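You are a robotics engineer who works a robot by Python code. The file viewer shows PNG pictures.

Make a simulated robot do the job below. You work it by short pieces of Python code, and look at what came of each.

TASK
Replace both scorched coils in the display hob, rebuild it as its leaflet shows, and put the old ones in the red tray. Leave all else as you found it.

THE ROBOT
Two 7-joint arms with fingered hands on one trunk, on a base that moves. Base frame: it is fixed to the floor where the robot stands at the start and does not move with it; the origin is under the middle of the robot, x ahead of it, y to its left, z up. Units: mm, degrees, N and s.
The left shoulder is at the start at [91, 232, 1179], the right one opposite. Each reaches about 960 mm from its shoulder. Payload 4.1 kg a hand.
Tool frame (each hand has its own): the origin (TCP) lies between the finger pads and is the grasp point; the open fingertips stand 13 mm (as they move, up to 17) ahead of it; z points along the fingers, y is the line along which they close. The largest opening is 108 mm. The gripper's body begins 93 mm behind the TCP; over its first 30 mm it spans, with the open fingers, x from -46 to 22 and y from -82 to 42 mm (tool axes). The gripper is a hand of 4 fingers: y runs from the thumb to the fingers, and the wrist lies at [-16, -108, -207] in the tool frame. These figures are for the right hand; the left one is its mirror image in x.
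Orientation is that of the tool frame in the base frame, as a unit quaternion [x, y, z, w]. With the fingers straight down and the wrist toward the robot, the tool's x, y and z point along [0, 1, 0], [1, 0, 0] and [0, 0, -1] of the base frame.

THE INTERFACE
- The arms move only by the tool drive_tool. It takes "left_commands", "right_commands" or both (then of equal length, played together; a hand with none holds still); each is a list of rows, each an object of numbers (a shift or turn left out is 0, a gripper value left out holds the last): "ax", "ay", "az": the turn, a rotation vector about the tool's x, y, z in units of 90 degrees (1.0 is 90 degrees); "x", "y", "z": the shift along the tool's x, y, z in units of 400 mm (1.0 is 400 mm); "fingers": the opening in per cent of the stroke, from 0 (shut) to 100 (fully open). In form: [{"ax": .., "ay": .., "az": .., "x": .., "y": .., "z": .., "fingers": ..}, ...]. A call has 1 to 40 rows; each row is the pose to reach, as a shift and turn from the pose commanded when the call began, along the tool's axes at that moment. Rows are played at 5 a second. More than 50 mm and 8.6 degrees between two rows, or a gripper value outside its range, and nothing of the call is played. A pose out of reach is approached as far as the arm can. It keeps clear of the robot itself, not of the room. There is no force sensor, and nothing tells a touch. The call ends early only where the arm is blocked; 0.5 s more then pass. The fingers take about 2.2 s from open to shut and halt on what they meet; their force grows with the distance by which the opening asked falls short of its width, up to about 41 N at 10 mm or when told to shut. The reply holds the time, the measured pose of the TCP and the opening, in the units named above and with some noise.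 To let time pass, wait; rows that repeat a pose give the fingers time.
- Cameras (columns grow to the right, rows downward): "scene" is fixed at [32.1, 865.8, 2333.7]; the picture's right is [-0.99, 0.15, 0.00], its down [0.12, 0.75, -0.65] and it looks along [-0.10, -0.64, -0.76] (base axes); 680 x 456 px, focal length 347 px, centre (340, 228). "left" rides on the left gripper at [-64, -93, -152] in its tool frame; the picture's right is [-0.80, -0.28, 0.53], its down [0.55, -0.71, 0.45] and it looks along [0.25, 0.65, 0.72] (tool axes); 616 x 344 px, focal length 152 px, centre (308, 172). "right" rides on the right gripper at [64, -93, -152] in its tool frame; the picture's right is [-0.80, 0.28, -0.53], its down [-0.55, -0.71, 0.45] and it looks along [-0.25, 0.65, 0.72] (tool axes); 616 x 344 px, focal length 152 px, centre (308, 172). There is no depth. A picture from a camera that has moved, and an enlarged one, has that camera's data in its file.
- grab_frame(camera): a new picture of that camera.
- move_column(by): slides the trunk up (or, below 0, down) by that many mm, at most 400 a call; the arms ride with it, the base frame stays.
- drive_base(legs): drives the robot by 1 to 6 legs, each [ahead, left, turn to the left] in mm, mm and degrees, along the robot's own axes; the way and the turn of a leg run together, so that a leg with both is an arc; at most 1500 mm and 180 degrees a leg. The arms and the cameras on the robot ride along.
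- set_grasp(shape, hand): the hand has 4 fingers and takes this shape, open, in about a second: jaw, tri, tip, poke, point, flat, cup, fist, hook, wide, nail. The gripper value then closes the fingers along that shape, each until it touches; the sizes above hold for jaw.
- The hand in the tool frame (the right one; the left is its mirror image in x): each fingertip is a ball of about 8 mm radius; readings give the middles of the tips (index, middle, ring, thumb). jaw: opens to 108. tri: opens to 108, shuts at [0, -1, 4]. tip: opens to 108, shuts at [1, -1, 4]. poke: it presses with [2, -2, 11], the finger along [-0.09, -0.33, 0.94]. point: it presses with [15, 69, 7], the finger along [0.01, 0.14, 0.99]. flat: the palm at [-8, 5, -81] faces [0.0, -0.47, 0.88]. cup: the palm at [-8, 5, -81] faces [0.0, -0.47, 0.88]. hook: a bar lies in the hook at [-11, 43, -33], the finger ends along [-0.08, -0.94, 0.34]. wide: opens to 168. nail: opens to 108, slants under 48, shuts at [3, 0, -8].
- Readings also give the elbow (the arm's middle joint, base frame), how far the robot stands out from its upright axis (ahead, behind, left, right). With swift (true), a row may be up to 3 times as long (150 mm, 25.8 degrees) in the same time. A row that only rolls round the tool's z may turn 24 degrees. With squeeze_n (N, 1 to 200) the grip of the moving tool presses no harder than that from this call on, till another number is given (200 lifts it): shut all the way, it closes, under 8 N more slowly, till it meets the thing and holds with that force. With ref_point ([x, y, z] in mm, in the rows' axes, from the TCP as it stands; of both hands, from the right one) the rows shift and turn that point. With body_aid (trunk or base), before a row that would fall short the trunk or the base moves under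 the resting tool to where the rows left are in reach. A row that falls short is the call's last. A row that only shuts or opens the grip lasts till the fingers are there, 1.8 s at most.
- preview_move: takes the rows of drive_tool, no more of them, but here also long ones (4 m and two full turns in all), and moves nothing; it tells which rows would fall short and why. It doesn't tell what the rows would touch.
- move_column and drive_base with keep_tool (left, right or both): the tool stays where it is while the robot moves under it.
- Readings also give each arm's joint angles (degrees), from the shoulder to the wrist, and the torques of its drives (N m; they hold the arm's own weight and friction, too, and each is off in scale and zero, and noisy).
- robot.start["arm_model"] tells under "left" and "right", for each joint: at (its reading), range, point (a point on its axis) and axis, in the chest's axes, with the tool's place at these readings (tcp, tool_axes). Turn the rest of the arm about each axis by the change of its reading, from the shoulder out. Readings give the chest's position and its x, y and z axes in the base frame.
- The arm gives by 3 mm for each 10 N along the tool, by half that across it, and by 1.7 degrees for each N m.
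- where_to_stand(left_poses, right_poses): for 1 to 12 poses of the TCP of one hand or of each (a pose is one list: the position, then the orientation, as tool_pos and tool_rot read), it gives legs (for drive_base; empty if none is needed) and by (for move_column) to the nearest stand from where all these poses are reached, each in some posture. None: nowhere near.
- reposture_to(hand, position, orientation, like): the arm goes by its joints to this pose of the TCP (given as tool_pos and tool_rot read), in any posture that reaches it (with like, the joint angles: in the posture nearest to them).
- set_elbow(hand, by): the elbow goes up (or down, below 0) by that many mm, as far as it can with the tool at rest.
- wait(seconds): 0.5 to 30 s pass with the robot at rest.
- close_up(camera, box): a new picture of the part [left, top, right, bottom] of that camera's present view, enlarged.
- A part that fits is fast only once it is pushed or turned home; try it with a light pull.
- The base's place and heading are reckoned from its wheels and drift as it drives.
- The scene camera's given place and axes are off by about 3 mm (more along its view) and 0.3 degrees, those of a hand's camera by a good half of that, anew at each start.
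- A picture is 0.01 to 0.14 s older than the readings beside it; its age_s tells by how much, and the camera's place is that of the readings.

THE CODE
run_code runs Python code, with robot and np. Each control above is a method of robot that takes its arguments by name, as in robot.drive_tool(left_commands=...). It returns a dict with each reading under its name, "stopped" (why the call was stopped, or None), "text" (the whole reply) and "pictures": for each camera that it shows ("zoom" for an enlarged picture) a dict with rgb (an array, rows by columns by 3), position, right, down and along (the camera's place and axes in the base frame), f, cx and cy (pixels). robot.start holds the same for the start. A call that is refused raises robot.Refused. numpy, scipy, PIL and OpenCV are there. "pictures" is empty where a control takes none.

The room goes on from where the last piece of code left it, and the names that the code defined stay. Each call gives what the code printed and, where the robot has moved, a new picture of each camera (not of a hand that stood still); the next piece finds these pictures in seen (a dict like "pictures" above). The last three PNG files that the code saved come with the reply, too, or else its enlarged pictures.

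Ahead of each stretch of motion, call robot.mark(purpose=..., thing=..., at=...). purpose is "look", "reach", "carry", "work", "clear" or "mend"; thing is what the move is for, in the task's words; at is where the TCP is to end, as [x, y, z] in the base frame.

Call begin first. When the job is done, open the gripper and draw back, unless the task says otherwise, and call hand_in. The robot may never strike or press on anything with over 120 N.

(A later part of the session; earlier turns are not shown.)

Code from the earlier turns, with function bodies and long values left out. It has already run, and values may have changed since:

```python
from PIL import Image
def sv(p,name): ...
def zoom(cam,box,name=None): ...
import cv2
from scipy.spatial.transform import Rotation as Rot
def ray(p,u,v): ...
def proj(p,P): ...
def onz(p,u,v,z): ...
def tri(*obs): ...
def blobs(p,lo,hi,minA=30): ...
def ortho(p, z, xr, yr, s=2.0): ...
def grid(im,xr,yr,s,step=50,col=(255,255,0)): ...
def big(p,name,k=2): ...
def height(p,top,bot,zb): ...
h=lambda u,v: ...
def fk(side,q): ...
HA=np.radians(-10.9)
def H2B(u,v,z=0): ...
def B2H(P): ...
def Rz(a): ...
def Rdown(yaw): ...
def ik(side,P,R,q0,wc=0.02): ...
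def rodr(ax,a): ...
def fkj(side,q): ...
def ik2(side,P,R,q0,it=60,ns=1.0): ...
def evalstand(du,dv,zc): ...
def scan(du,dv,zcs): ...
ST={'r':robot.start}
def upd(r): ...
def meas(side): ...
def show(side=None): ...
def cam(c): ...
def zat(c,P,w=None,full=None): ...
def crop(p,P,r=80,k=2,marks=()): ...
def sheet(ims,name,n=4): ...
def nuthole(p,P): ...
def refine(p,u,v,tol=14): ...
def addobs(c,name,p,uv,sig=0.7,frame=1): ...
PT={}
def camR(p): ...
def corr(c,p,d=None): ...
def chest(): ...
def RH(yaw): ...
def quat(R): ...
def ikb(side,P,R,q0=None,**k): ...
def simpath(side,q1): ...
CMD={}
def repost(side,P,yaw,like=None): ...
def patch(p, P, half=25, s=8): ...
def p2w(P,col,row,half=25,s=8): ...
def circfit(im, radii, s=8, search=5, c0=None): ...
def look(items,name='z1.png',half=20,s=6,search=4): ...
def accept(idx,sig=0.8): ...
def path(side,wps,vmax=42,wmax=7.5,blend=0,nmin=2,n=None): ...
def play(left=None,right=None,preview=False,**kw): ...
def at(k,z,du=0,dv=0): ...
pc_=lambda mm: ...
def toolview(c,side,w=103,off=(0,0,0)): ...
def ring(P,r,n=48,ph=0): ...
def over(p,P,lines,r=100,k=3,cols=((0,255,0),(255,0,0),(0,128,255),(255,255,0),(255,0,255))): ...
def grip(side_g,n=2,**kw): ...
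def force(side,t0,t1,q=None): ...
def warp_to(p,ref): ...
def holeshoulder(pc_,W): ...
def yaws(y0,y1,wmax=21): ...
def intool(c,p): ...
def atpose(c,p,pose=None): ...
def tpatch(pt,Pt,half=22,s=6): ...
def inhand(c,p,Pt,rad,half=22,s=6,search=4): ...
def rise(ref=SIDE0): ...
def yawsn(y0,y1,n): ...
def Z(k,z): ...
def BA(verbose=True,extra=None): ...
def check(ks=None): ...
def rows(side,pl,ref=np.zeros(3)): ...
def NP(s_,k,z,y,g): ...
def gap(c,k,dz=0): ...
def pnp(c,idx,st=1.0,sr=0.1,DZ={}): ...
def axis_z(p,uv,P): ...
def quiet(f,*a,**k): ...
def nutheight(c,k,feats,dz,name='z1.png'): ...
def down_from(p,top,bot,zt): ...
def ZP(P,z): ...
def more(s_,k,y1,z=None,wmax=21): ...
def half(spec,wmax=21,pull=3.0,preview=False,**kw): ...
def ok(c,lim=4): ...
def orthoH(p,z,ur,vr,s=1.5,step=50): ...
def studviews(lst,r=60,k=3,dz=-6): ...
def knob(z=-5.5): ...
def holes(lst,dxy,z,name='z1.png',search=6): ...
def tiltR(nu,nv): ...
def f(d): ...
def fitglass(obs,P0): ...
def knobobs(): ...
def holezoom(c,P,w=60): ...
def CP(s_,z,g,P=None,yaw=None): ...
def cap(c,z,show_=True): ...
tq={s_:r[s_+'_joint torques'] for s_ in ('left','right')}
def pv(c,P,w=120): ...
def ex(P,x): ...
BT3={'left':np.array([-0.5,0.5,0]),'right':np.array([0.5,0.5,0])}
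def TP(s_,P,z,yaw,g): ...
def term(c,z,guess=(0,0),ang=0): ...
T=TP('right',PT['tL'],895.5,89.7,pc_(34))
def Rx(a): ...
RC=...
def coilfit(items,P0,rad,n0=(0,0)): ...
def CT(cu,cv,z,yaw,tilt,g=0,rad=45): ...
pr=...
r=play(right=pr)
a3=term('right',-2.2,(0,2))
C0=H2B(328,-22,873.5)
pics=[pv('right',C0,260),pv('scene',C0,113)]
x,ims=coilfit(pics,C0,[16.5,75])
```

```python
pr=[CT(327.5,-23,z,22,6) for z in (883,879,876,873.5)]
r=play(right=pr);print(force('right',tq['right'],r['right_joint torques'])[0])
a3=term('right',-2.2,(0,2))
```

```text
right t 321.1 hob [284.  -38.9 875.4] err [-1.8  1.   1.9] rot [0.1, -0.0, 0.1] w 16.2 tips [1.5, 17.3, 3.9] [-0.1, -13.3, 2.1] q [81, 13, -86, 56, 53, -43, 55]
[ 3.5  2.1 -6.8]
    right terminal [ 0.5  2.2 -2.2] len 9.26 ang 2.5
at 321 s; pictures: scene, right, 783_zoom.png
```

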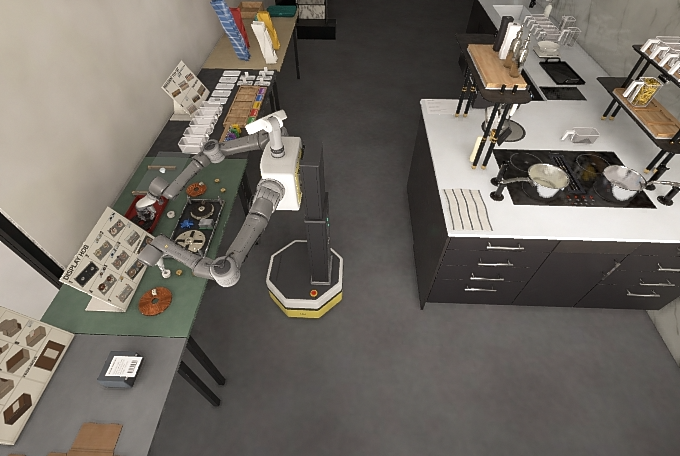

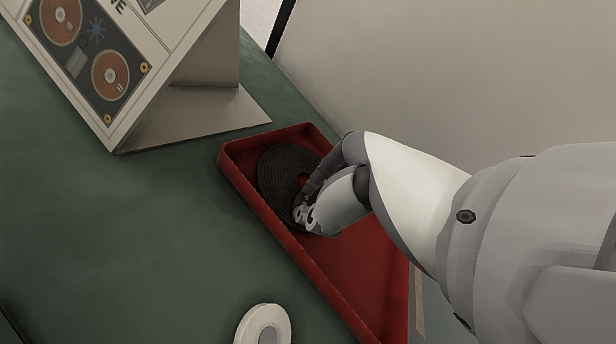

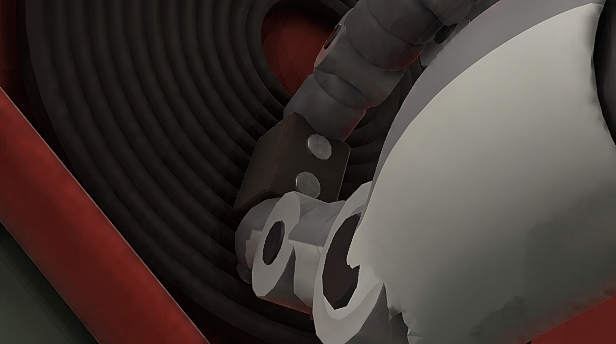

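```python
robot.mark(purpose='clear',thing='large scorched coil',at=ZP(CMD['right'][0],930).tolist())
r=grip({'right':pc_(36)})
robot.mark(purpose='reach',thing='small scorched coil',at=at('tR',896).tolist())
P=CMD['right'][0]
pr=path('right',[(ZP(P,897),None,pc_(36),14),(H2B(250,-55,950),RH(33),pc_(36)),TP('right',PT['tR'],950,85,pc_(36)),TP('right',PT['tR'],916,89.7,pc_(36))+(16,)],blend=0.8)
play(right=pr,preview=True)
r=play(right=pr)
a1=term('right',916-897.7);cam('scene');cam('left')
sheet([a1[1],toolview('right','right',150),zat('scene',H2B(300,-60,870),113)['rgb'],pv('left',at('pinL',880),200)['rgb']],'z1.png',2)
```

```text
right t 323.9 hob [283.5 -38.5 875.3] err [-2.3  1.4  1.8] rot [-0.1, 0.2, -0.0] w 36.4 tips [0.1, 27.4, 4.2] [-2.5, -24.5, 2.4] q [82, 12, -86, 55, 54, -43, 55]
every row is in reach
right fingertips at the last pose, as now bent (base frame): [[611.0, -637.0, 912.0], [615.0, -669.0, 967.0], [631.0, -676.0, 976.0], [603.0, -688.0, 913.0]]
right t 327.7 hob [   3.1 -161.4  915.8] err [-2.4  1.3 -0.2] rot [0.1, -0.1, -0.1] w 37.2 tips [0.3, 25.8, 4.0] [-2.2, -25.6, 2.7] q [77, 50, -79, 117, 92, -45, -12]
    right terminal [-1.2 -1.6 18.3] len 10.03 ang 0.3
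at 328 s; pictures: scene, right, z1.png
```

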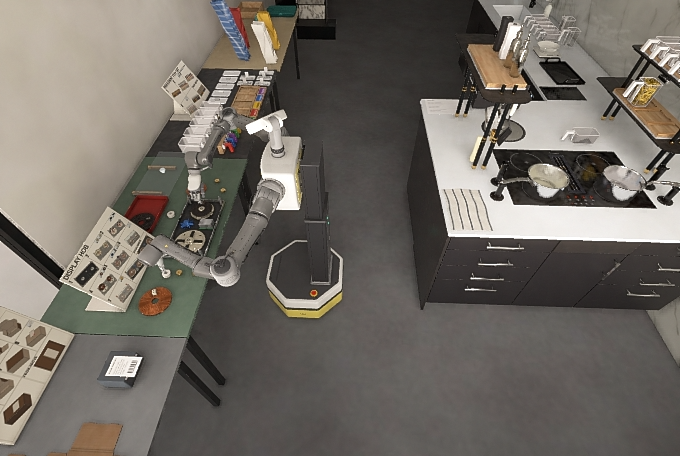

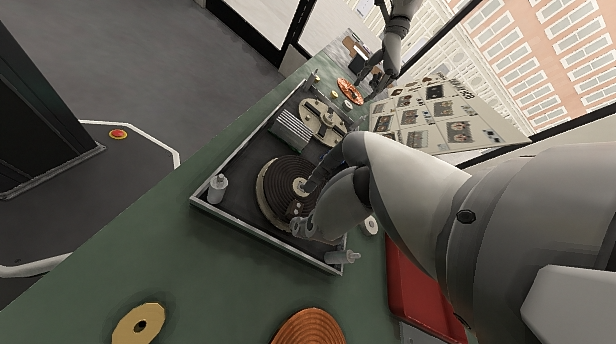

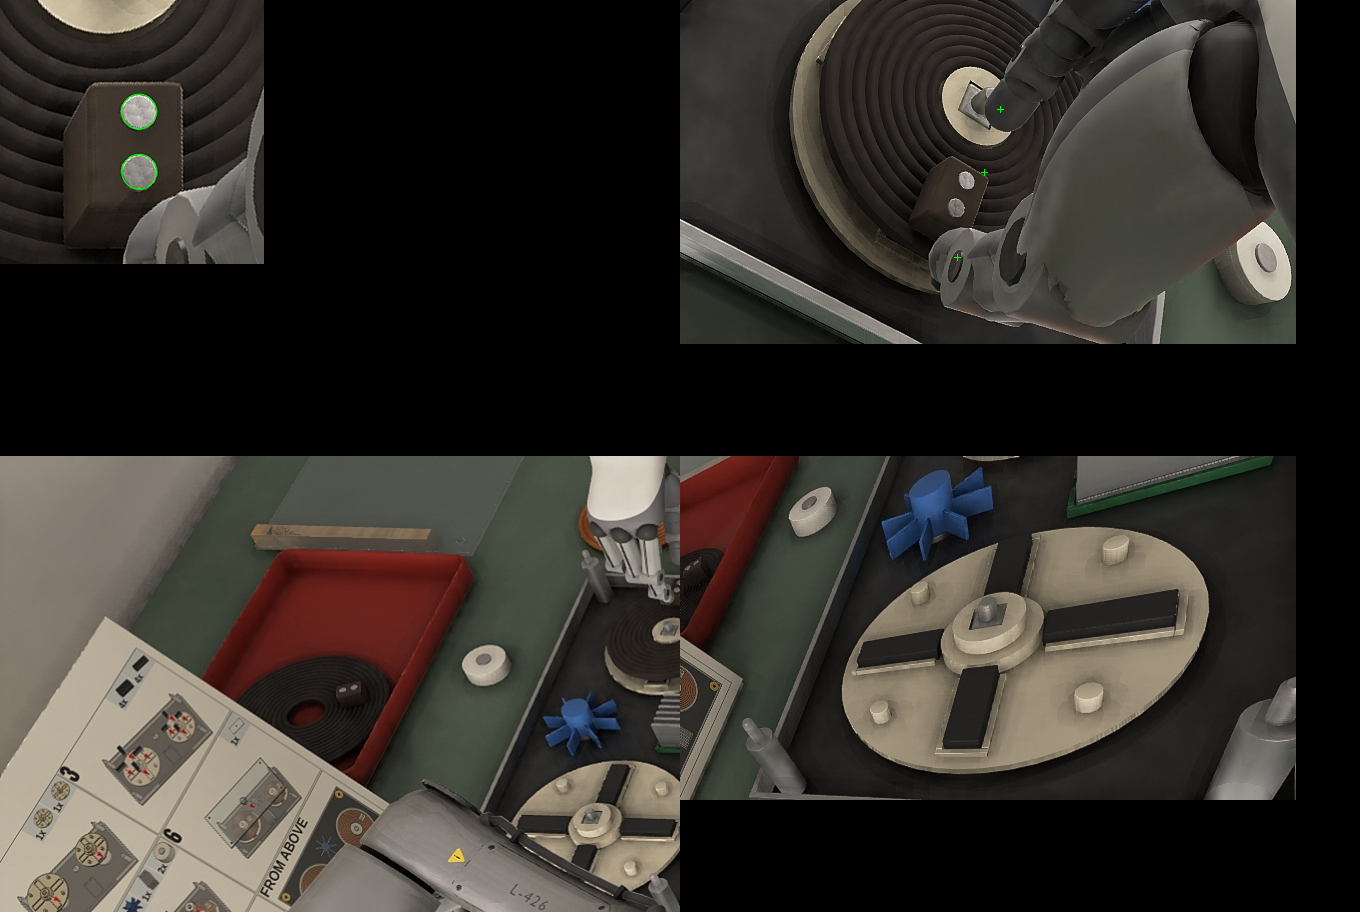

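```python
def shiftcmd(s_,du,dv,dz=0): CMD[s_]=(CMD[s_][0]+H2B(du,dv)-H2B(0,0)+[0,0,dz],CMD[s_][1])
shiftcmd('right',-1.6,1.4)
T=TP('right',PT['tR'],895.2,89.7,pc_(34))
r=play(right=path('right',[T+(9,)]));tq['right']=r['right_joint torques']
a1=term('right',-2.5)
r=play(right=[(T[0],T[1],0)]*2,squeeze_n=30)
a2=term('right',-2.5)
robot.mark(purpose='carry',thing='small scorched coil',at=H2B(323,-173,874).tolist())
r=play(right=[(T[0]+[0,0,z],T[1]@Rx(-t_),0) for z,t_ in ((2,.5),(5,1.5),(8,2.5),(12,3.5),(18,3.5),(27,3.5),(40,3.5),(50,3.5))])
print(force('right',tq['right'],r['right_joint torques'])[0])
a3=term('right',-2.5);cam('left');cam('scene')
C0=meas('right')[0]+H2B(0,44.5)-H2B(0,0)+[0,0,-14]
pics=[pv('right',C0,230),pv('scene',C0,113)]
x,ims=coilfit(pics,C0,[16.5,58.5])
sheet(ims+[a2[1],a3[1]],'z2.png',2)
```

```text
right t 328.8 hob [   7.1 -162.7  894.7] err [ 1.6  0.  -0.5] rot [0.1, -0.1, -0.1] w 33.6 tips [0.1, 24.8, 4.4] [-1.7, -25.3, 2.9] q [76, 50, -80, 116, 90, -43, -13]
    right terminal [ 1.3 -0.1 -2.5] len 9.97 ang 0.2
right t 330.7 hob [   7.1 -163.   894.6] err [ 1.7 -0.3 -0.6] rot [0.2, 0.0, -0.2] w 14.0 tips [0.0, 15.6, 3.7] [-0.7, -15.3, 3.2] q [75, 50, -80, 116, 90, -43, -13]
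    right terminal [ 1.2 -0.5 -2.5] len 9.88 ang 0.2
right t 332.8 hob [   6.5 -165.   945.1] err [ 1.1 -2.3 -0.1] rot [-0.3, 0.1, -0.3] w 13.8 tips [0.0, 15.6, 3.7] [-0.1, -14.9, 3.4] q [77, 53, -76, 118, 96, -45, -14]
[2.2 2.5 2.2]
    right terminal [ 1.3  0.4 -2.5] len 9.38 ang 1.2
   coil [   5.1 -118.3  930.3] normal lean (u,v) [-3.   5.3] q 28.9
at 333 s; pictures: scene, right, z2.png
```

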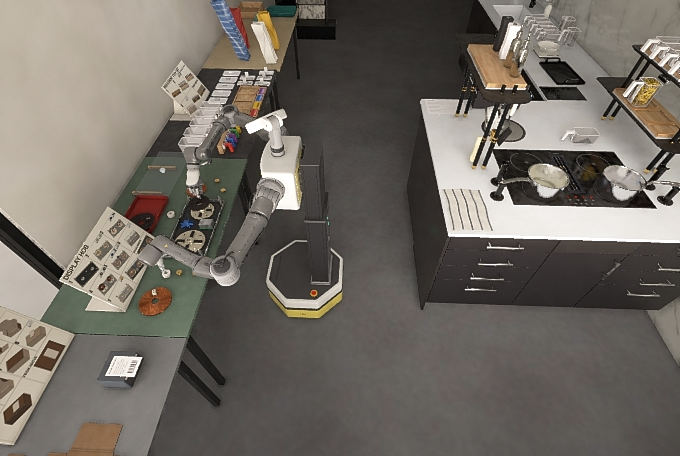

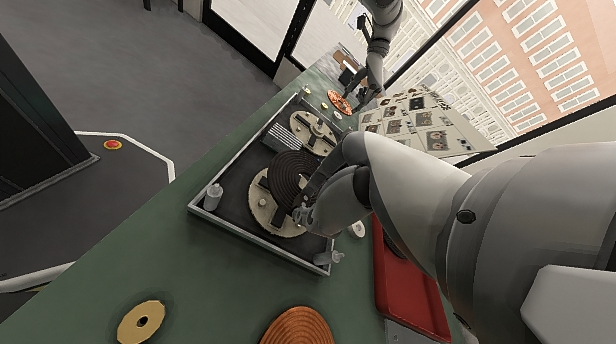

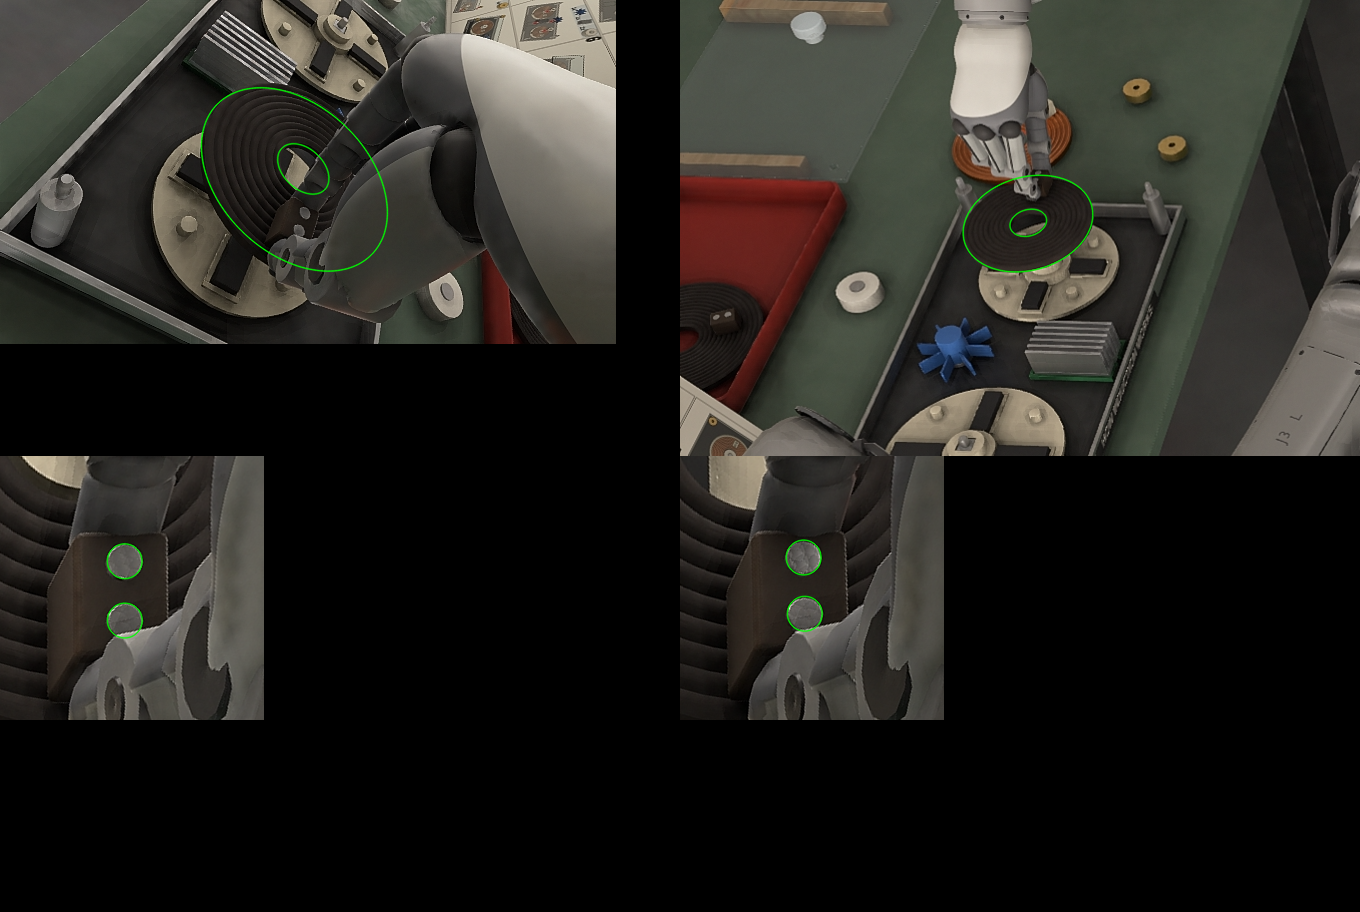

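```python
shiftcmd('right',1.4,-1.4)
p=pv('scene',H2B(335,-90,865),113)
o=orthoH(p,860,(200,470),(-240,110),2.5)
def H2px(u,v): return (int((110-v)*2.5),int((470-u)*2.5))
cv2.circle(o,H2px(362,-153),int(58.5*2.5),(0,255,0),1);cv2.circle(o,H2px(329,-23),int(75*2.5),(0,255,255),1)
o2=orthoH(p,877,(200,470),(-240,110),2.5)
Image.fromarray(np.hstack([o,o2])).save('z1.png')
```

```text
at 333 s; pictures: z1.png
```

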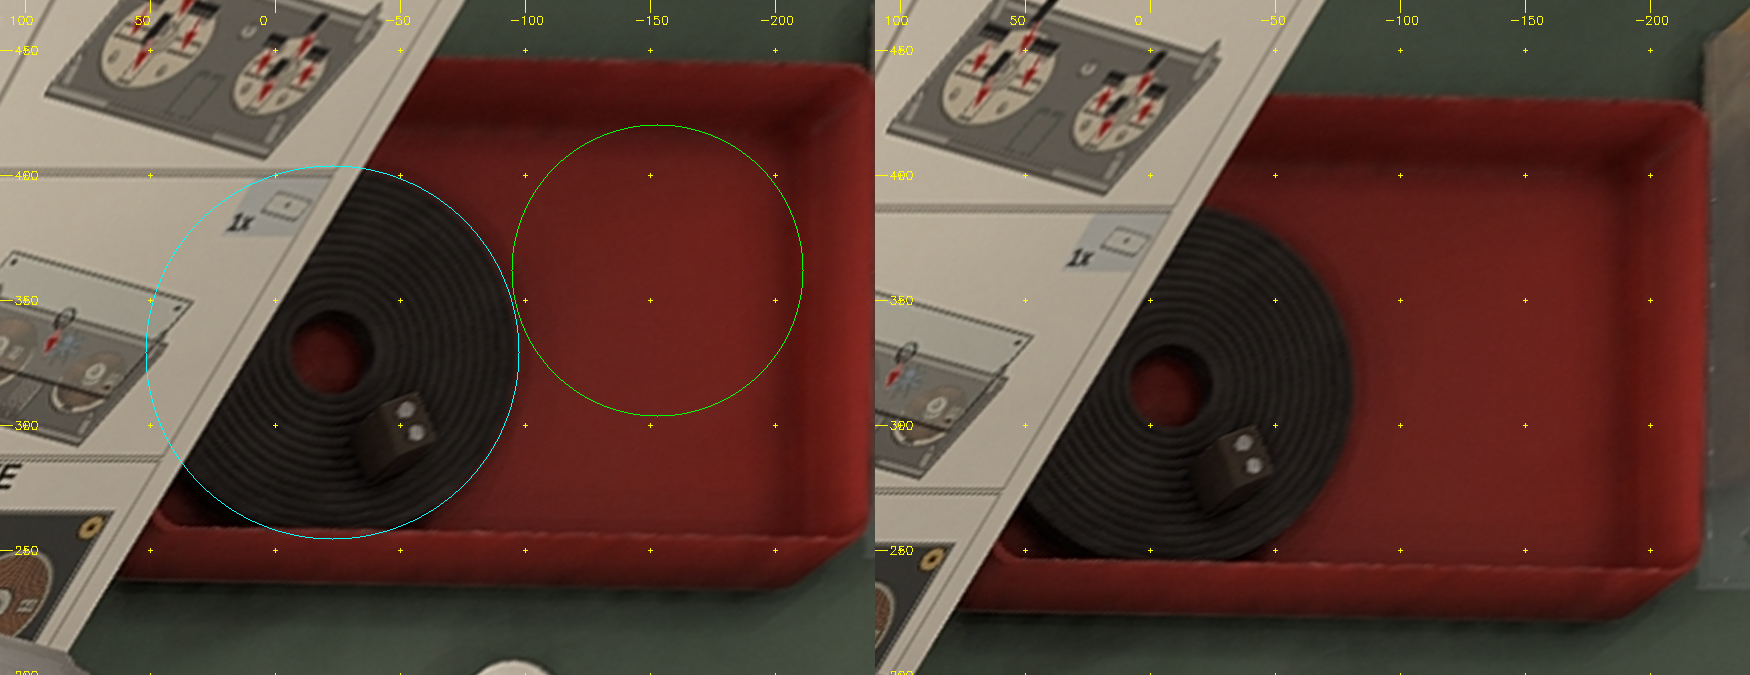

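```python
pr=path('right',[CT(130,-105,950,66,5),CT(345,-150,940,33,5),CT(361,-154,922,30,5),CT(361,-154,888,30,5)+(14,)],vmax=32,blend=1.0,wmax=6.5)
print(len(pr));play(right=pr,preview=True)
r=play(right=pr);tq['right']=r['right_joint torques']
a3=term('right',-2.5,(1,0));cam('scene')
C0=H2B(361,-154,873.5)
pics=[pv('right',C0,260),pv('scene',C0,113)]
x,ims=coilfit(pics,C0,[16.5,58.5])
sheet(ims,'z2.png',2)
```

```text
14
every row is in reach
right fingertips at the last pose, as now bent (base frame): [[930.0, -732.0, 886.0], [909.0, -748.0, 951.0], [913.0, -766.0, 959.0], [901.0, -742.0, 884.0]]
right t 336.9 hob [ 321.1 -174.8  886.8] err [-1.   1.7 -1.2] rot [0.0, 0.2, -0.1] w 13.9 tips [0.0, 15.6, 3.7] [-0.1, -14.9, 3.4] q [78, 25, -80, 56, 70, -38, 26]
    right terminal [ 1.4  0.4 -2.5] len 9.32 ang 2.2
   coil [ 360.6 -150.9  871.9] normal lean (u,v) [-0.8  0. ] q 25.9
at 337 s; pictures: scene, right, z2.png
```

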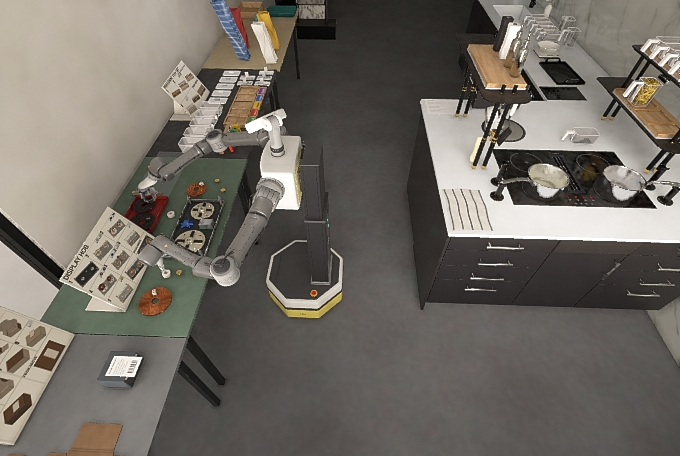

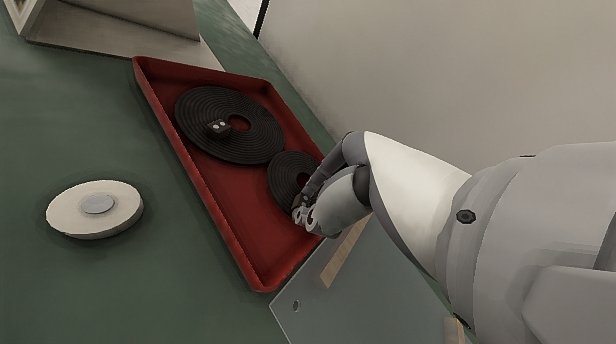

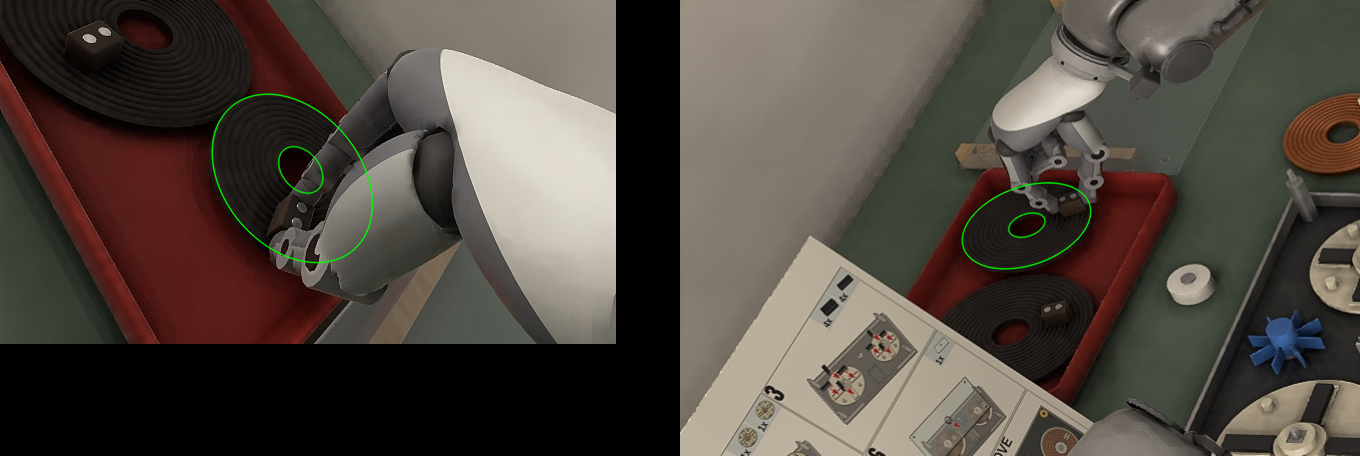

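```python
import inspect
robot.mark(purpose='carry',thing='small scorched coil into the red tray',at=[float(x) for x in CT(361,-156,873.5,30,5)[0]])
tq=ST['r']['right_joint torques'] if 'right_joint torques' in ST['r'] else None
print([k for k in ST['r'].keys()])
r=play(right=[CT(361,-155.5,884,30,5),CT(361,-156,879.5,30,5),CT(361,-156,876,30,4),CT(361,-156,873.5,30,3)])
```

```text
['stopped', 'text', 't', 'left_tool_pos', 'left_tool_rot', 'left_grip_width', 'left_shape', 'left_fingertips', 'left_joint angles', 'left_joint torques', 'left_elbow', 'right_tool_pos', 'right_tool_rot', 'right_grip_width', 'right_shape', 'right_fingertips', 'right_joint angles', 'right_joint torques', 'right_elbow', "right joints allow a turn about the tool's z of", 'trunk travel left (down, up)', 'robot x, y, heading', 'stands out', 'chest position', 'chest axes', 'pictures']
right t 338.2 hob [ 322.2 -177.9  875.5] err [0.1 0.6 2. ] rot [0.0, -0.1, 0.1] w 13.9 tips [0.0, 15.6, 3.7] [0.8, -15.8, 2.5] q [78, 23, -79, 52, 73, -40, 21]
at 338 s; pictures: scene, right
```

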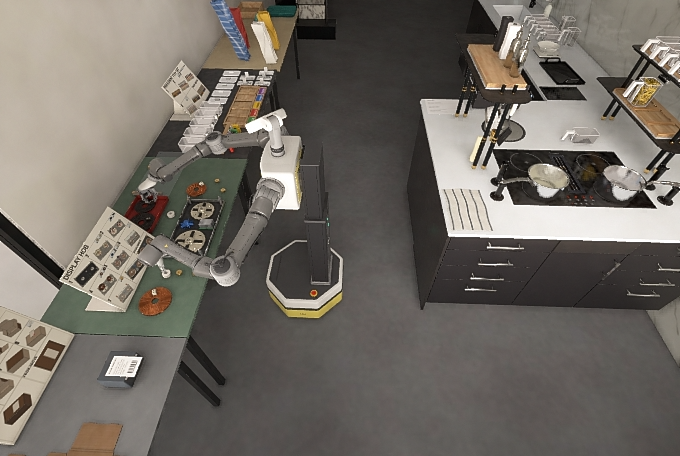

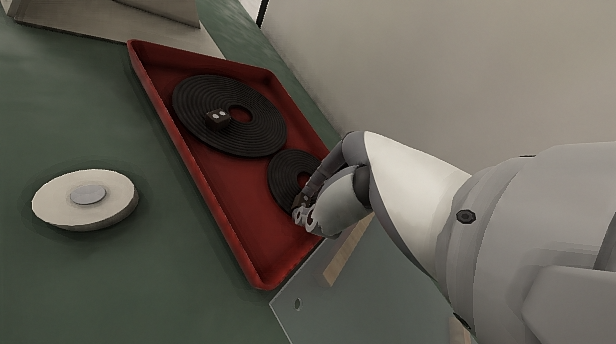

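```python
print(ST['r']['right_joint torques'],tq)
if tq is not None: print(force('right',tq,ST['r']['right_joint torques']))
cam('left');cam('right')
C0=H2B(361,-153,860)
pics=[pv('right',C0,150),pv('left',C0,103)]
x,ims=coilfit(pics,C0,[16.5,58.5])
sheet(ims,'z1.png',2)
```

```text
[25.02, 8.11, 5.63, -0.23, -0.93, 0.22, 0.04] [28.99, 7.76, 9.08, -1.24, -1.24, 1.15, -0.04]
(array([-6.6, -3.2, -2.7]), array([-0.4, -0.2,  1.5, -0.7,  0.4, -0.7, -0.2]))
   coil [ 359.1 -154.3  862.6] normal lean (u,v) [-0.4  0. ] q 24.7
at 338 s; pictures: z1.png
```

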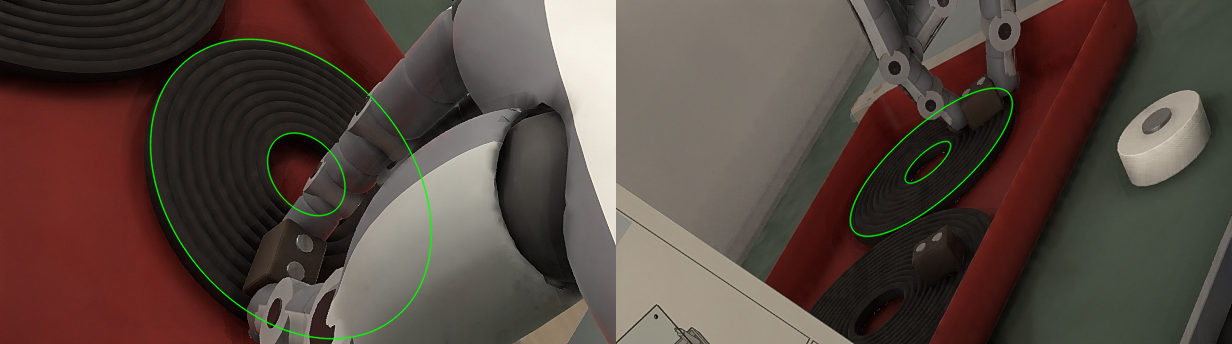

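```python
print(BT3, PT['nL1'],PT['nS1'])
robot.mark(purpose='clear',thing='small scorched coil',at=[float(x) for x in ZP(CMD['right'][0],935)])
P0,R0c=CMD['right']
Pu=ZP(P0,875)
pr=[(Pu,R0c,0),(Pu,R0c,pc_(20)),(Pu,R0c,pc_(30)),(Pu,R0c,pc_(36)),(Pu,R0c,pc_(36))]
play(right=pr)
TLn=(PT['nL1']+PT['nL2'])/2;TSn=(PT['nS1']+PT['nS2'])/2
print(B2H(TLn),B2H(TSn))
pr=path('right',[(ZP(P0,895),RH(30),pc_(36),14),(ZP(P0,945),RH(32),pc_(36),30),TP('right',TSn,940,56,pc_(36)),TP('right',TSn,905,58.5,pc_(36))+(20,)],blend=0.8)
pl=path('left',[TP('left',TLn,930,-66,pc_(36))+(18,),TP('left',TLn,905,-69,pc_(36))+(12,)],blend=0.8)
print(len(pr),len(pl))
play(left=pl,right=pr,preview=True)
```

```text
{'left': array([-0.5,  0.5,  0. ]), 'right': array([0.5, 0.5, 0. ])} [788.5 -98.7 874.4] [ 647.2 -851.2  874.4]
right t 340.2 hob [ 322.9 -179.1  874.7] err [ 0.9 -0.6 -0.3] rot [-0.1, -0.1, -0.0] w 35.9 tips [0.4, 24.7, 3.6] [-1.9, -25.8, 3.4] q [78, 22, -79, 52, 74, -40, 21]
[ 79.6 421.7 874.4] [  78.7 -343.5  874.4]
13 10
every row is in reach
left fingertips at the last pose, as now bent (base frame): [[796.0, -138.0, 901.0], [797.0, -98.0, 956.0], [815.0, -92.0, 965.0], [786.0, -67.0, 902.0]]
right fingertips at the last pose, as now bent (base frame): [[661.0, -837.0, 901.0], [647.0, -865.0, 957.0], [658.0, -880.0, 965.0], [628.0, -876.0, 902.0]]
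at 340 s; pictures: scene, right
```

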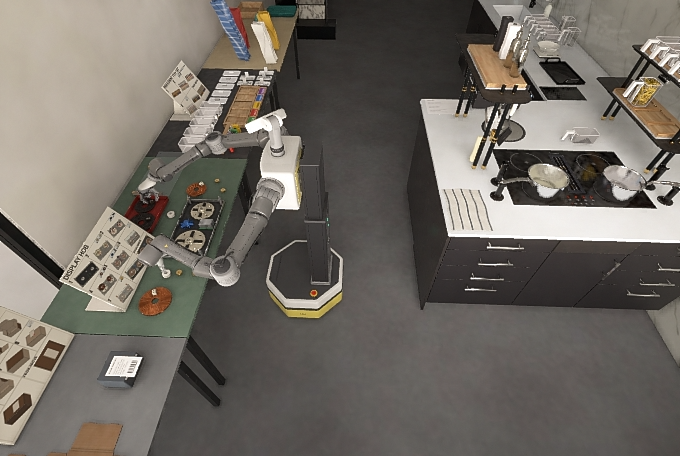

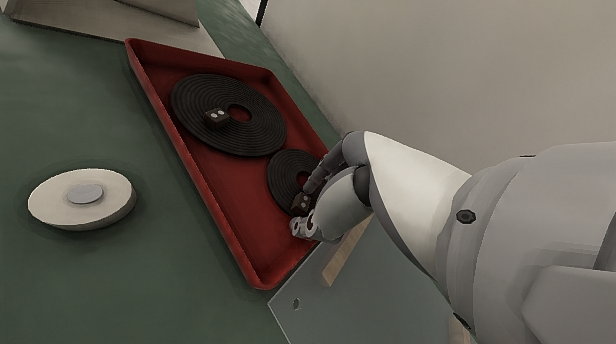

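```python
robot.mark(purpose='reach',thing='the two new coils',at=[float(x) for x in pr[-1][0]])
play(left=pl,right=pr)
look([('left','nL1'),('left','nL2'),('right','nS1'),('right','nS2')],half=12,s=10,search=4)
sheet([toolview('left','left',160),toolview('right','right',160)],'z2.png',2)
```

```text
left t 343.8 hob [ 80.2 423.3 905.1] err [0.3 0.9 0.1] rot [0.1, 0.1, -0.0] w 35.2 tips [-0.5, 25.4, 3.5] [2.3, -27.0, 2.9] q [39, 70, -22, 66, 107, -86, -71]
right t 343.8 hob [  78.3 -344.6  906.4] err [-0.6 -0.4  1.4] rot [-0.1, 0.0, -0.3] w 35.9 tips [-0.5, 26.3, 3.7] [-1.9, -25.8, 3.4] q [70, 69, -78, 115, 83, -39, 3]
0 left nL1 [ 77.3 425.  874.4] d [-0.5 -1.4  0. ] scale 1.038 q 14.6
1 left nL2 [ 80.9 415.7 874.3] d [-0.5 -1.4  0. ] scale 1.043 q 13.2
2 right nS1 [  81.6 -339.8  874.4] d [ 0.4 -0.5  0. ] scale 1.037 q 11.5
3 right nS2 [  76.6 -348.4  874.3] d [ 0.5 -0.6  0. ] scale 1.040 q 12.2
at 344 s; pictures: scene, right, left, z1.png, z2.png
```

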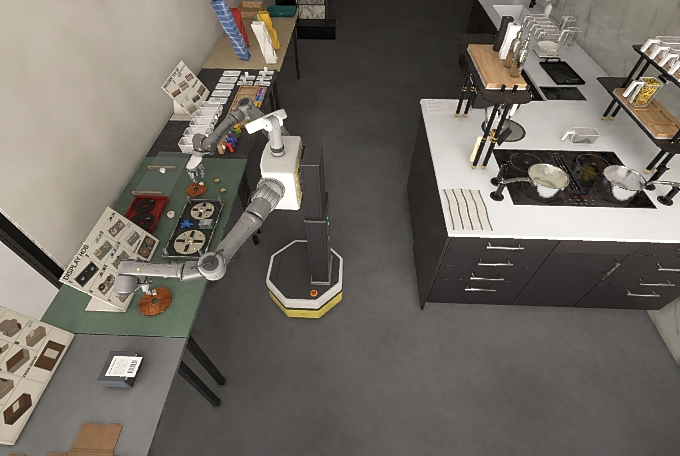

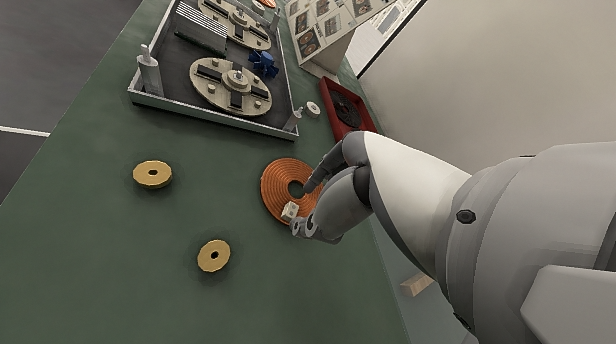

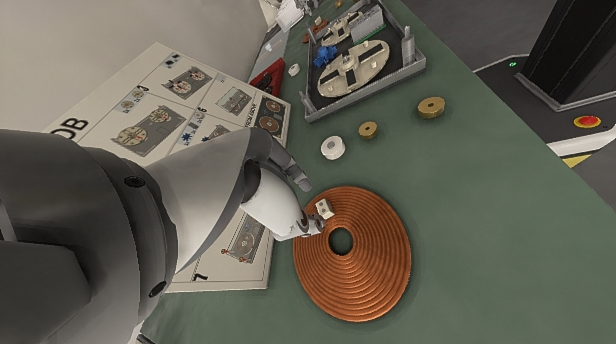

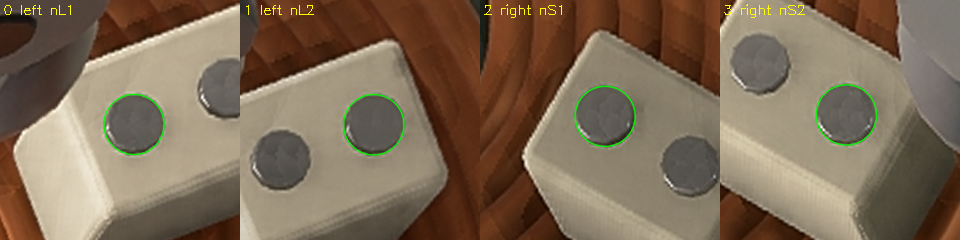

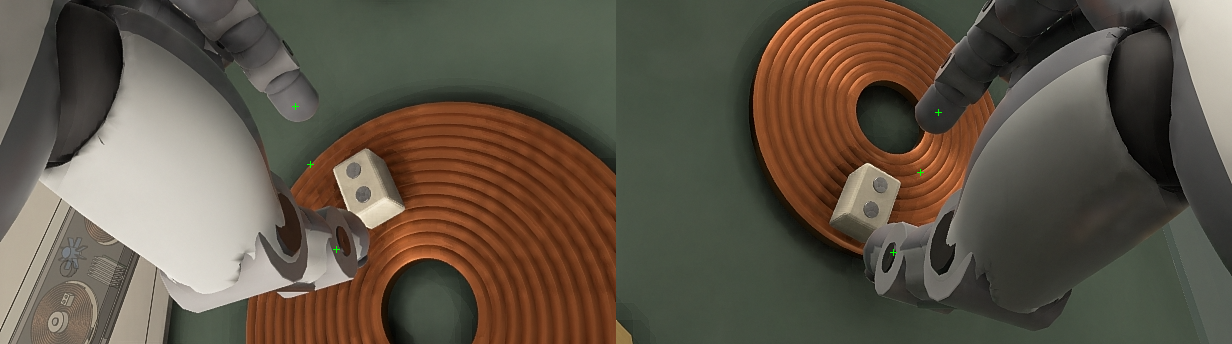

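```python
a=zoom('right',[275,0,405,73]);b=zoom('left',[150,50,310,140]);c=zoom('left',[170,90,330,180])
d=zoom('scene',[45,195,175,320])
sv(a,'z1.png');sheet([b['rgb'],c['rgb']],'z2.png',2);sv(d,'z3.png')
```

```text
at 344 s; pictures: z1.png, z2.png, z3.png
```

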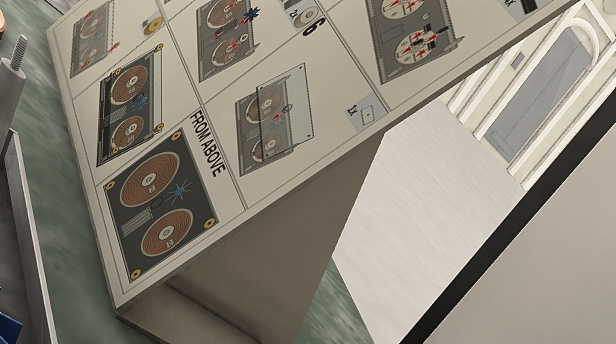

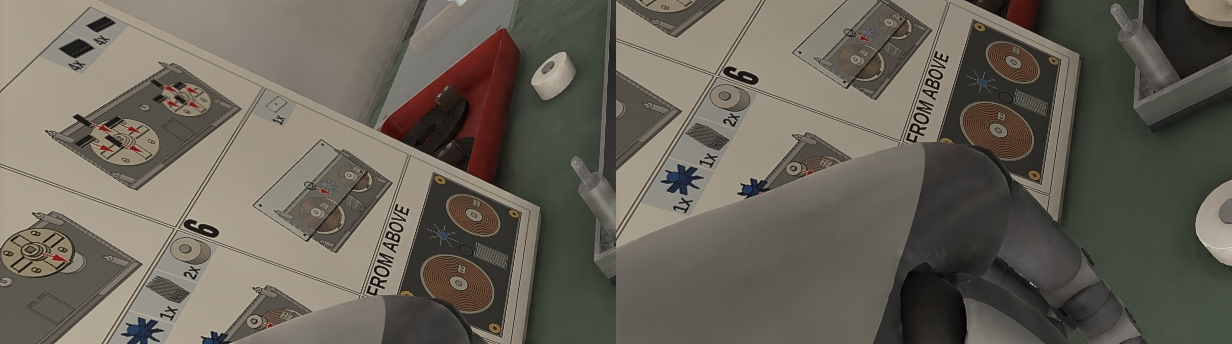

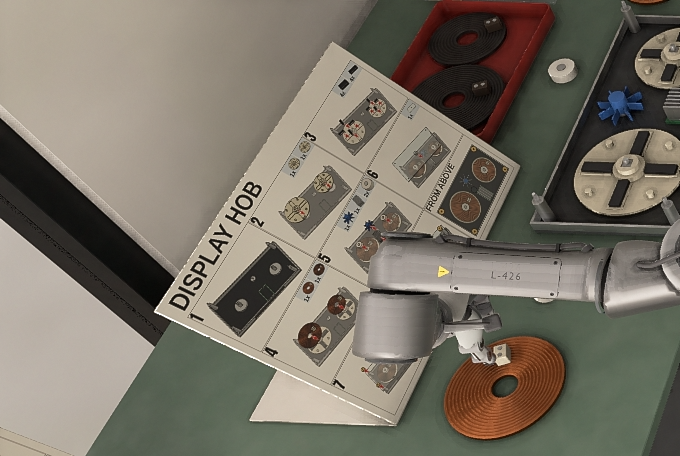

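```python
dL=H2B(-0.8,-2.0)-H2B(0,0);dR=H2B(0.9,-0.2)-H2B(0,0)
pl=path('left',[TP('left',TLn+dL,871,-69,pc_(34))+(12,)]);pr=path('right',[TP('right',TSn+dR,870.3,58.5,pc_(34))+(12,)])
play(left=pl,right=pr)
wl,i1=term('left',-3.3);wr,i2=term('right',-3.3)
sheet([i1,i2],'z1.png',2);sheet([toolview('left','left',120),toolview('right','right',120)],'z2.png',2)
```

```text
left t 345.2 hob [ 77.2 421.7 871.5] err [-1.8  1.3  0.5] rot [0.0, 0.0, -0.0] w 35.5 tips [-0.5, 25.4, 3.5] [1.8, -24.6, 2.5] q [37, 68, -22, 65, 106, -84, -73]
right t 345.2 hob [  79.9 -344.   870.7] err [0.1 0.4 0.4] rot [0.0, 0.0, -0.3] w 33.2 tips [0.1, 25.1, 4.7] [-1.9, -25.8, 3.4] q [66, 66, -79, 112, 80, -37, 3]
    left terminal [ 2.3 -0.5 -3.3] len 9.98 ang 0.0
    right terminal [ 1.3 -1.9 -3.3] len 9.88 ang 1.7
at 345 s; pictures: scene, right, left, z1.png, z2.png
```

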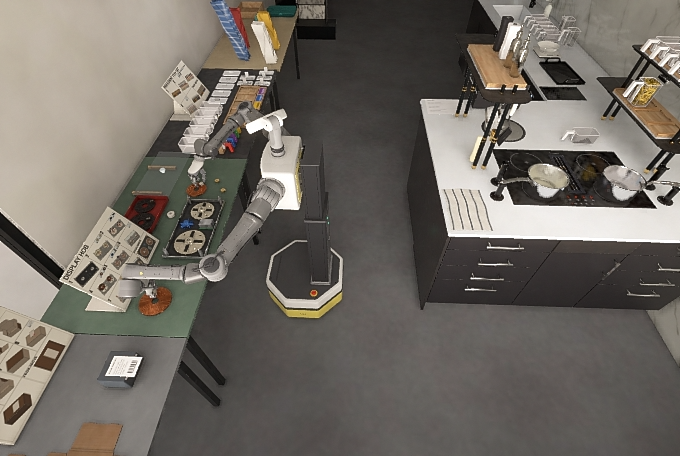

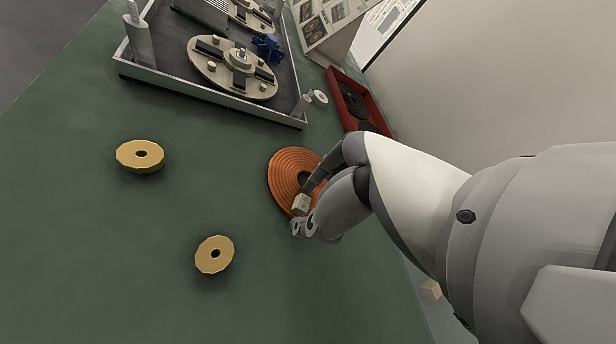

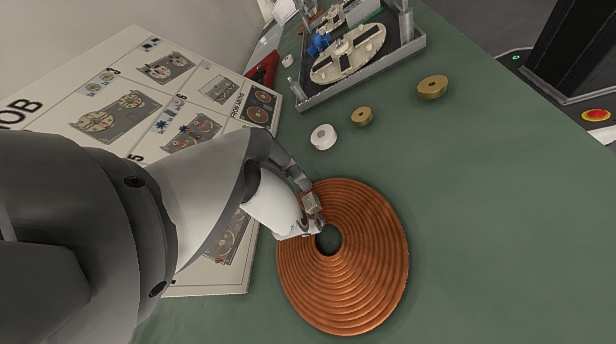

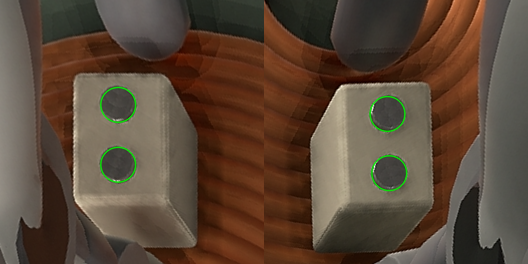

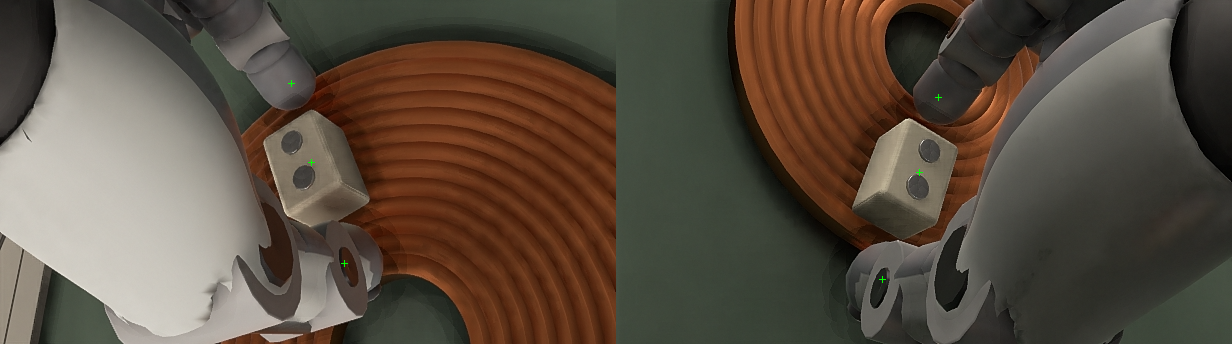

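```python
def tshift(s_,dx,dy,dz=0):
    P,R=CMD[s_];return (P+R@np.array([dx,dy,dz]),R)
a=tshift('left',2.4,-0.5);b=tshift('right',0.6,-1.5)
play(left=[a+(pc_(33),),a+(pc_(28),)]+[a+(0,)]*3,right=[b+(pc_(33),),b+(pc_(28),)]+[b+(0,)]*3,squeeze_n=32)
wl,i1=term('left',-3.3);wr,i2=term('right',-3.3)
sheet([i1,i2],'z1.png',2);sheet([toolview('left','left',120),toolview('right','right',120)],'z2.png',2)
TQ={s_:ST['r'][s_+'_joint torques'] for s_ in ('left','right')}
```

```text
left t 347.9 hob [ 80.6 423.5 871.3] err [-0.5  1.8  0.3] rot [0.1, 0.1, -0.0] w 19.8 tips [-0.7, 16.0, 3.3] [0.0, -15.5, 2.2] q [38, 67, -23, 64, 105, -85, -73]
right t 347.9 hob [  77.7 -345.9  869.8] err [-0.7 -0.6 -0.5] rot [-0.1, 0.1, 0.2] w 21.9 tips [1.3, 15.7, 2.7] [0.1, -15.6, 2.1] q [66, 67, -79, 113, 80, -37, 2]
    left terminal [-0.3  0.8 -3.3] len 9.92 ang 0.2
    right terminal [ 1.9 -0.1 -3.3] len 9.88 ang 0.4
at 348 s; pictures: scene, right, left, z1.png, z2.png
```

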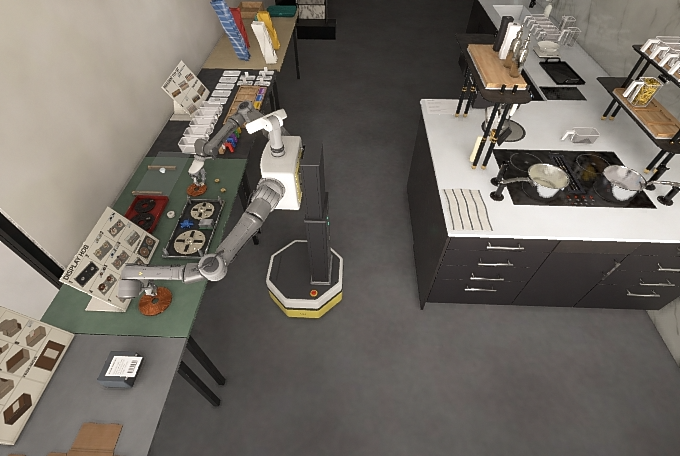

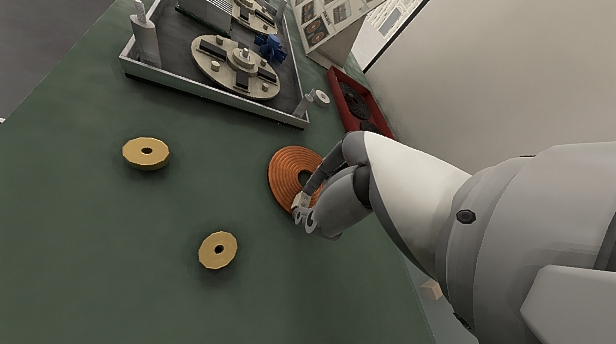

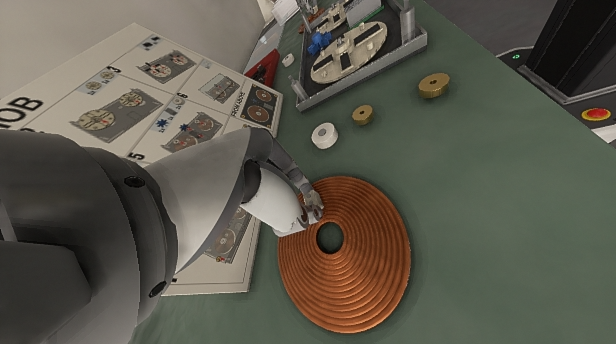

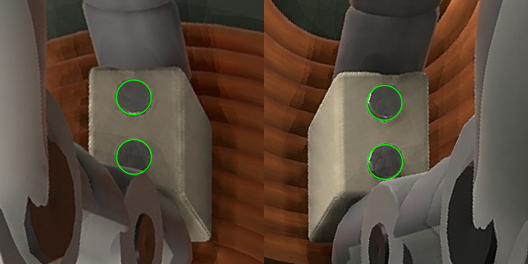

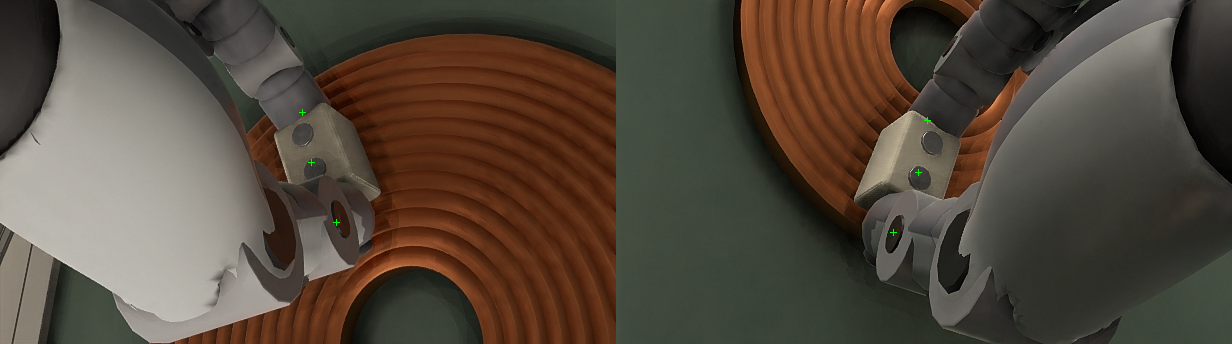

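```python
def CTL(cu,cv,z,yaw,tilt,g=0,rad=44):
    R=RH(yaw)@Rx(tilt);d=H2B(np.cos(np.radians(yaw)),np.sin(np.radians(yaw)))-H2B(0,0)
    return (H2B(cu,cv,z)+rad*d,R,g)
robot.mark(purpose='carry',thing='the two new coils onto their hubs',at=[float(x) for x in CTL(6.6,111.7,895.5,-90.3,0)[0]])
PLn,PRn=CMD['left'][0].copy(),CMD['right'][0].copy()
zs=[2,5,10,17,25,33,40,45];ts=[0.3,1,2,3,4,5,5,5]
pl=[(PLn+[0,0,z],RH(-69)@Rx(t),0) for z,t in zip(zs,ts)];pr=[(PRn+[0,0,z],RH(58.5)@Rx(-t*.8),0) for z,t in zip(zs,ts)]
play(left=pl,right=pr)
wl,i1=term('left',-3.3);wr,i2=term('right',-3.3)
for s_ in TQ: print(s_,force(s_,TQ[s_],ST['r'][s_+'_joint torques'])[0])
def coilguess(s_):
    P,R=meas(s_);y=R[:,1].copy();y[2]=0;y/=np.linalg.norm(y)
    return P+(44 if s_=='right' else -44)*y+[0,0,-14.5]
ims=[]
for s_,rad in (('left',75),('right',58.5)):
    C0=coilguess(s_);print(B2H(C0));x,im=coilfit([pv(s_,C0,260 if s_=='left' else 170)],C0,[16.5,rad]);ims+=im
sheet([i1,i2],'z1.png',2);sheet(ims,'z2.png',2)
```

```text
left t 350.7 hob [ 80.7 421.3 915.9] err [-0.4 -0.5 -0.1] rot [-0.1, 0.1, -0.2] w 19.1 tips [-0.3, 15.6, 2.6] [0.2, -15.9, 2.4] q [40, 71, -25, 70, 104, -86, -67]
right t 350.7 hob [  80.3 -342.7  915. ] err [ 1.8  2.6 -0.3] rot [-0.2, 0.1, 0.1] w 21.9 tips [0.5, 16.8, 3.1] [0.9, -13.7, 1.0] q [67, 70, -76, 115, 84, -36, 0]
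    left terminal [ 1.9  1.2 -3.3] len 9.40 ang -30.3
    right terminal [ 2.3  0.9 -3.3] len 9.65 ang 6.0
left [-1.1  3.2  4. ]
right [ 1.3 -0.2  2. ]
[ 65.1 462.4 901.4]
   coil [ 66.2 461.9 901.5] normal lean (u,v) [-1.9 -0.5] q 20.2
[ 103.2 -305.2  900.5]
   coil [  99.8 -302.   902.1] normal lean (u,v) [0.1 1. ] q 18.7
at 351 s; pictures: scene, right, left, z1.png, z2.png
```

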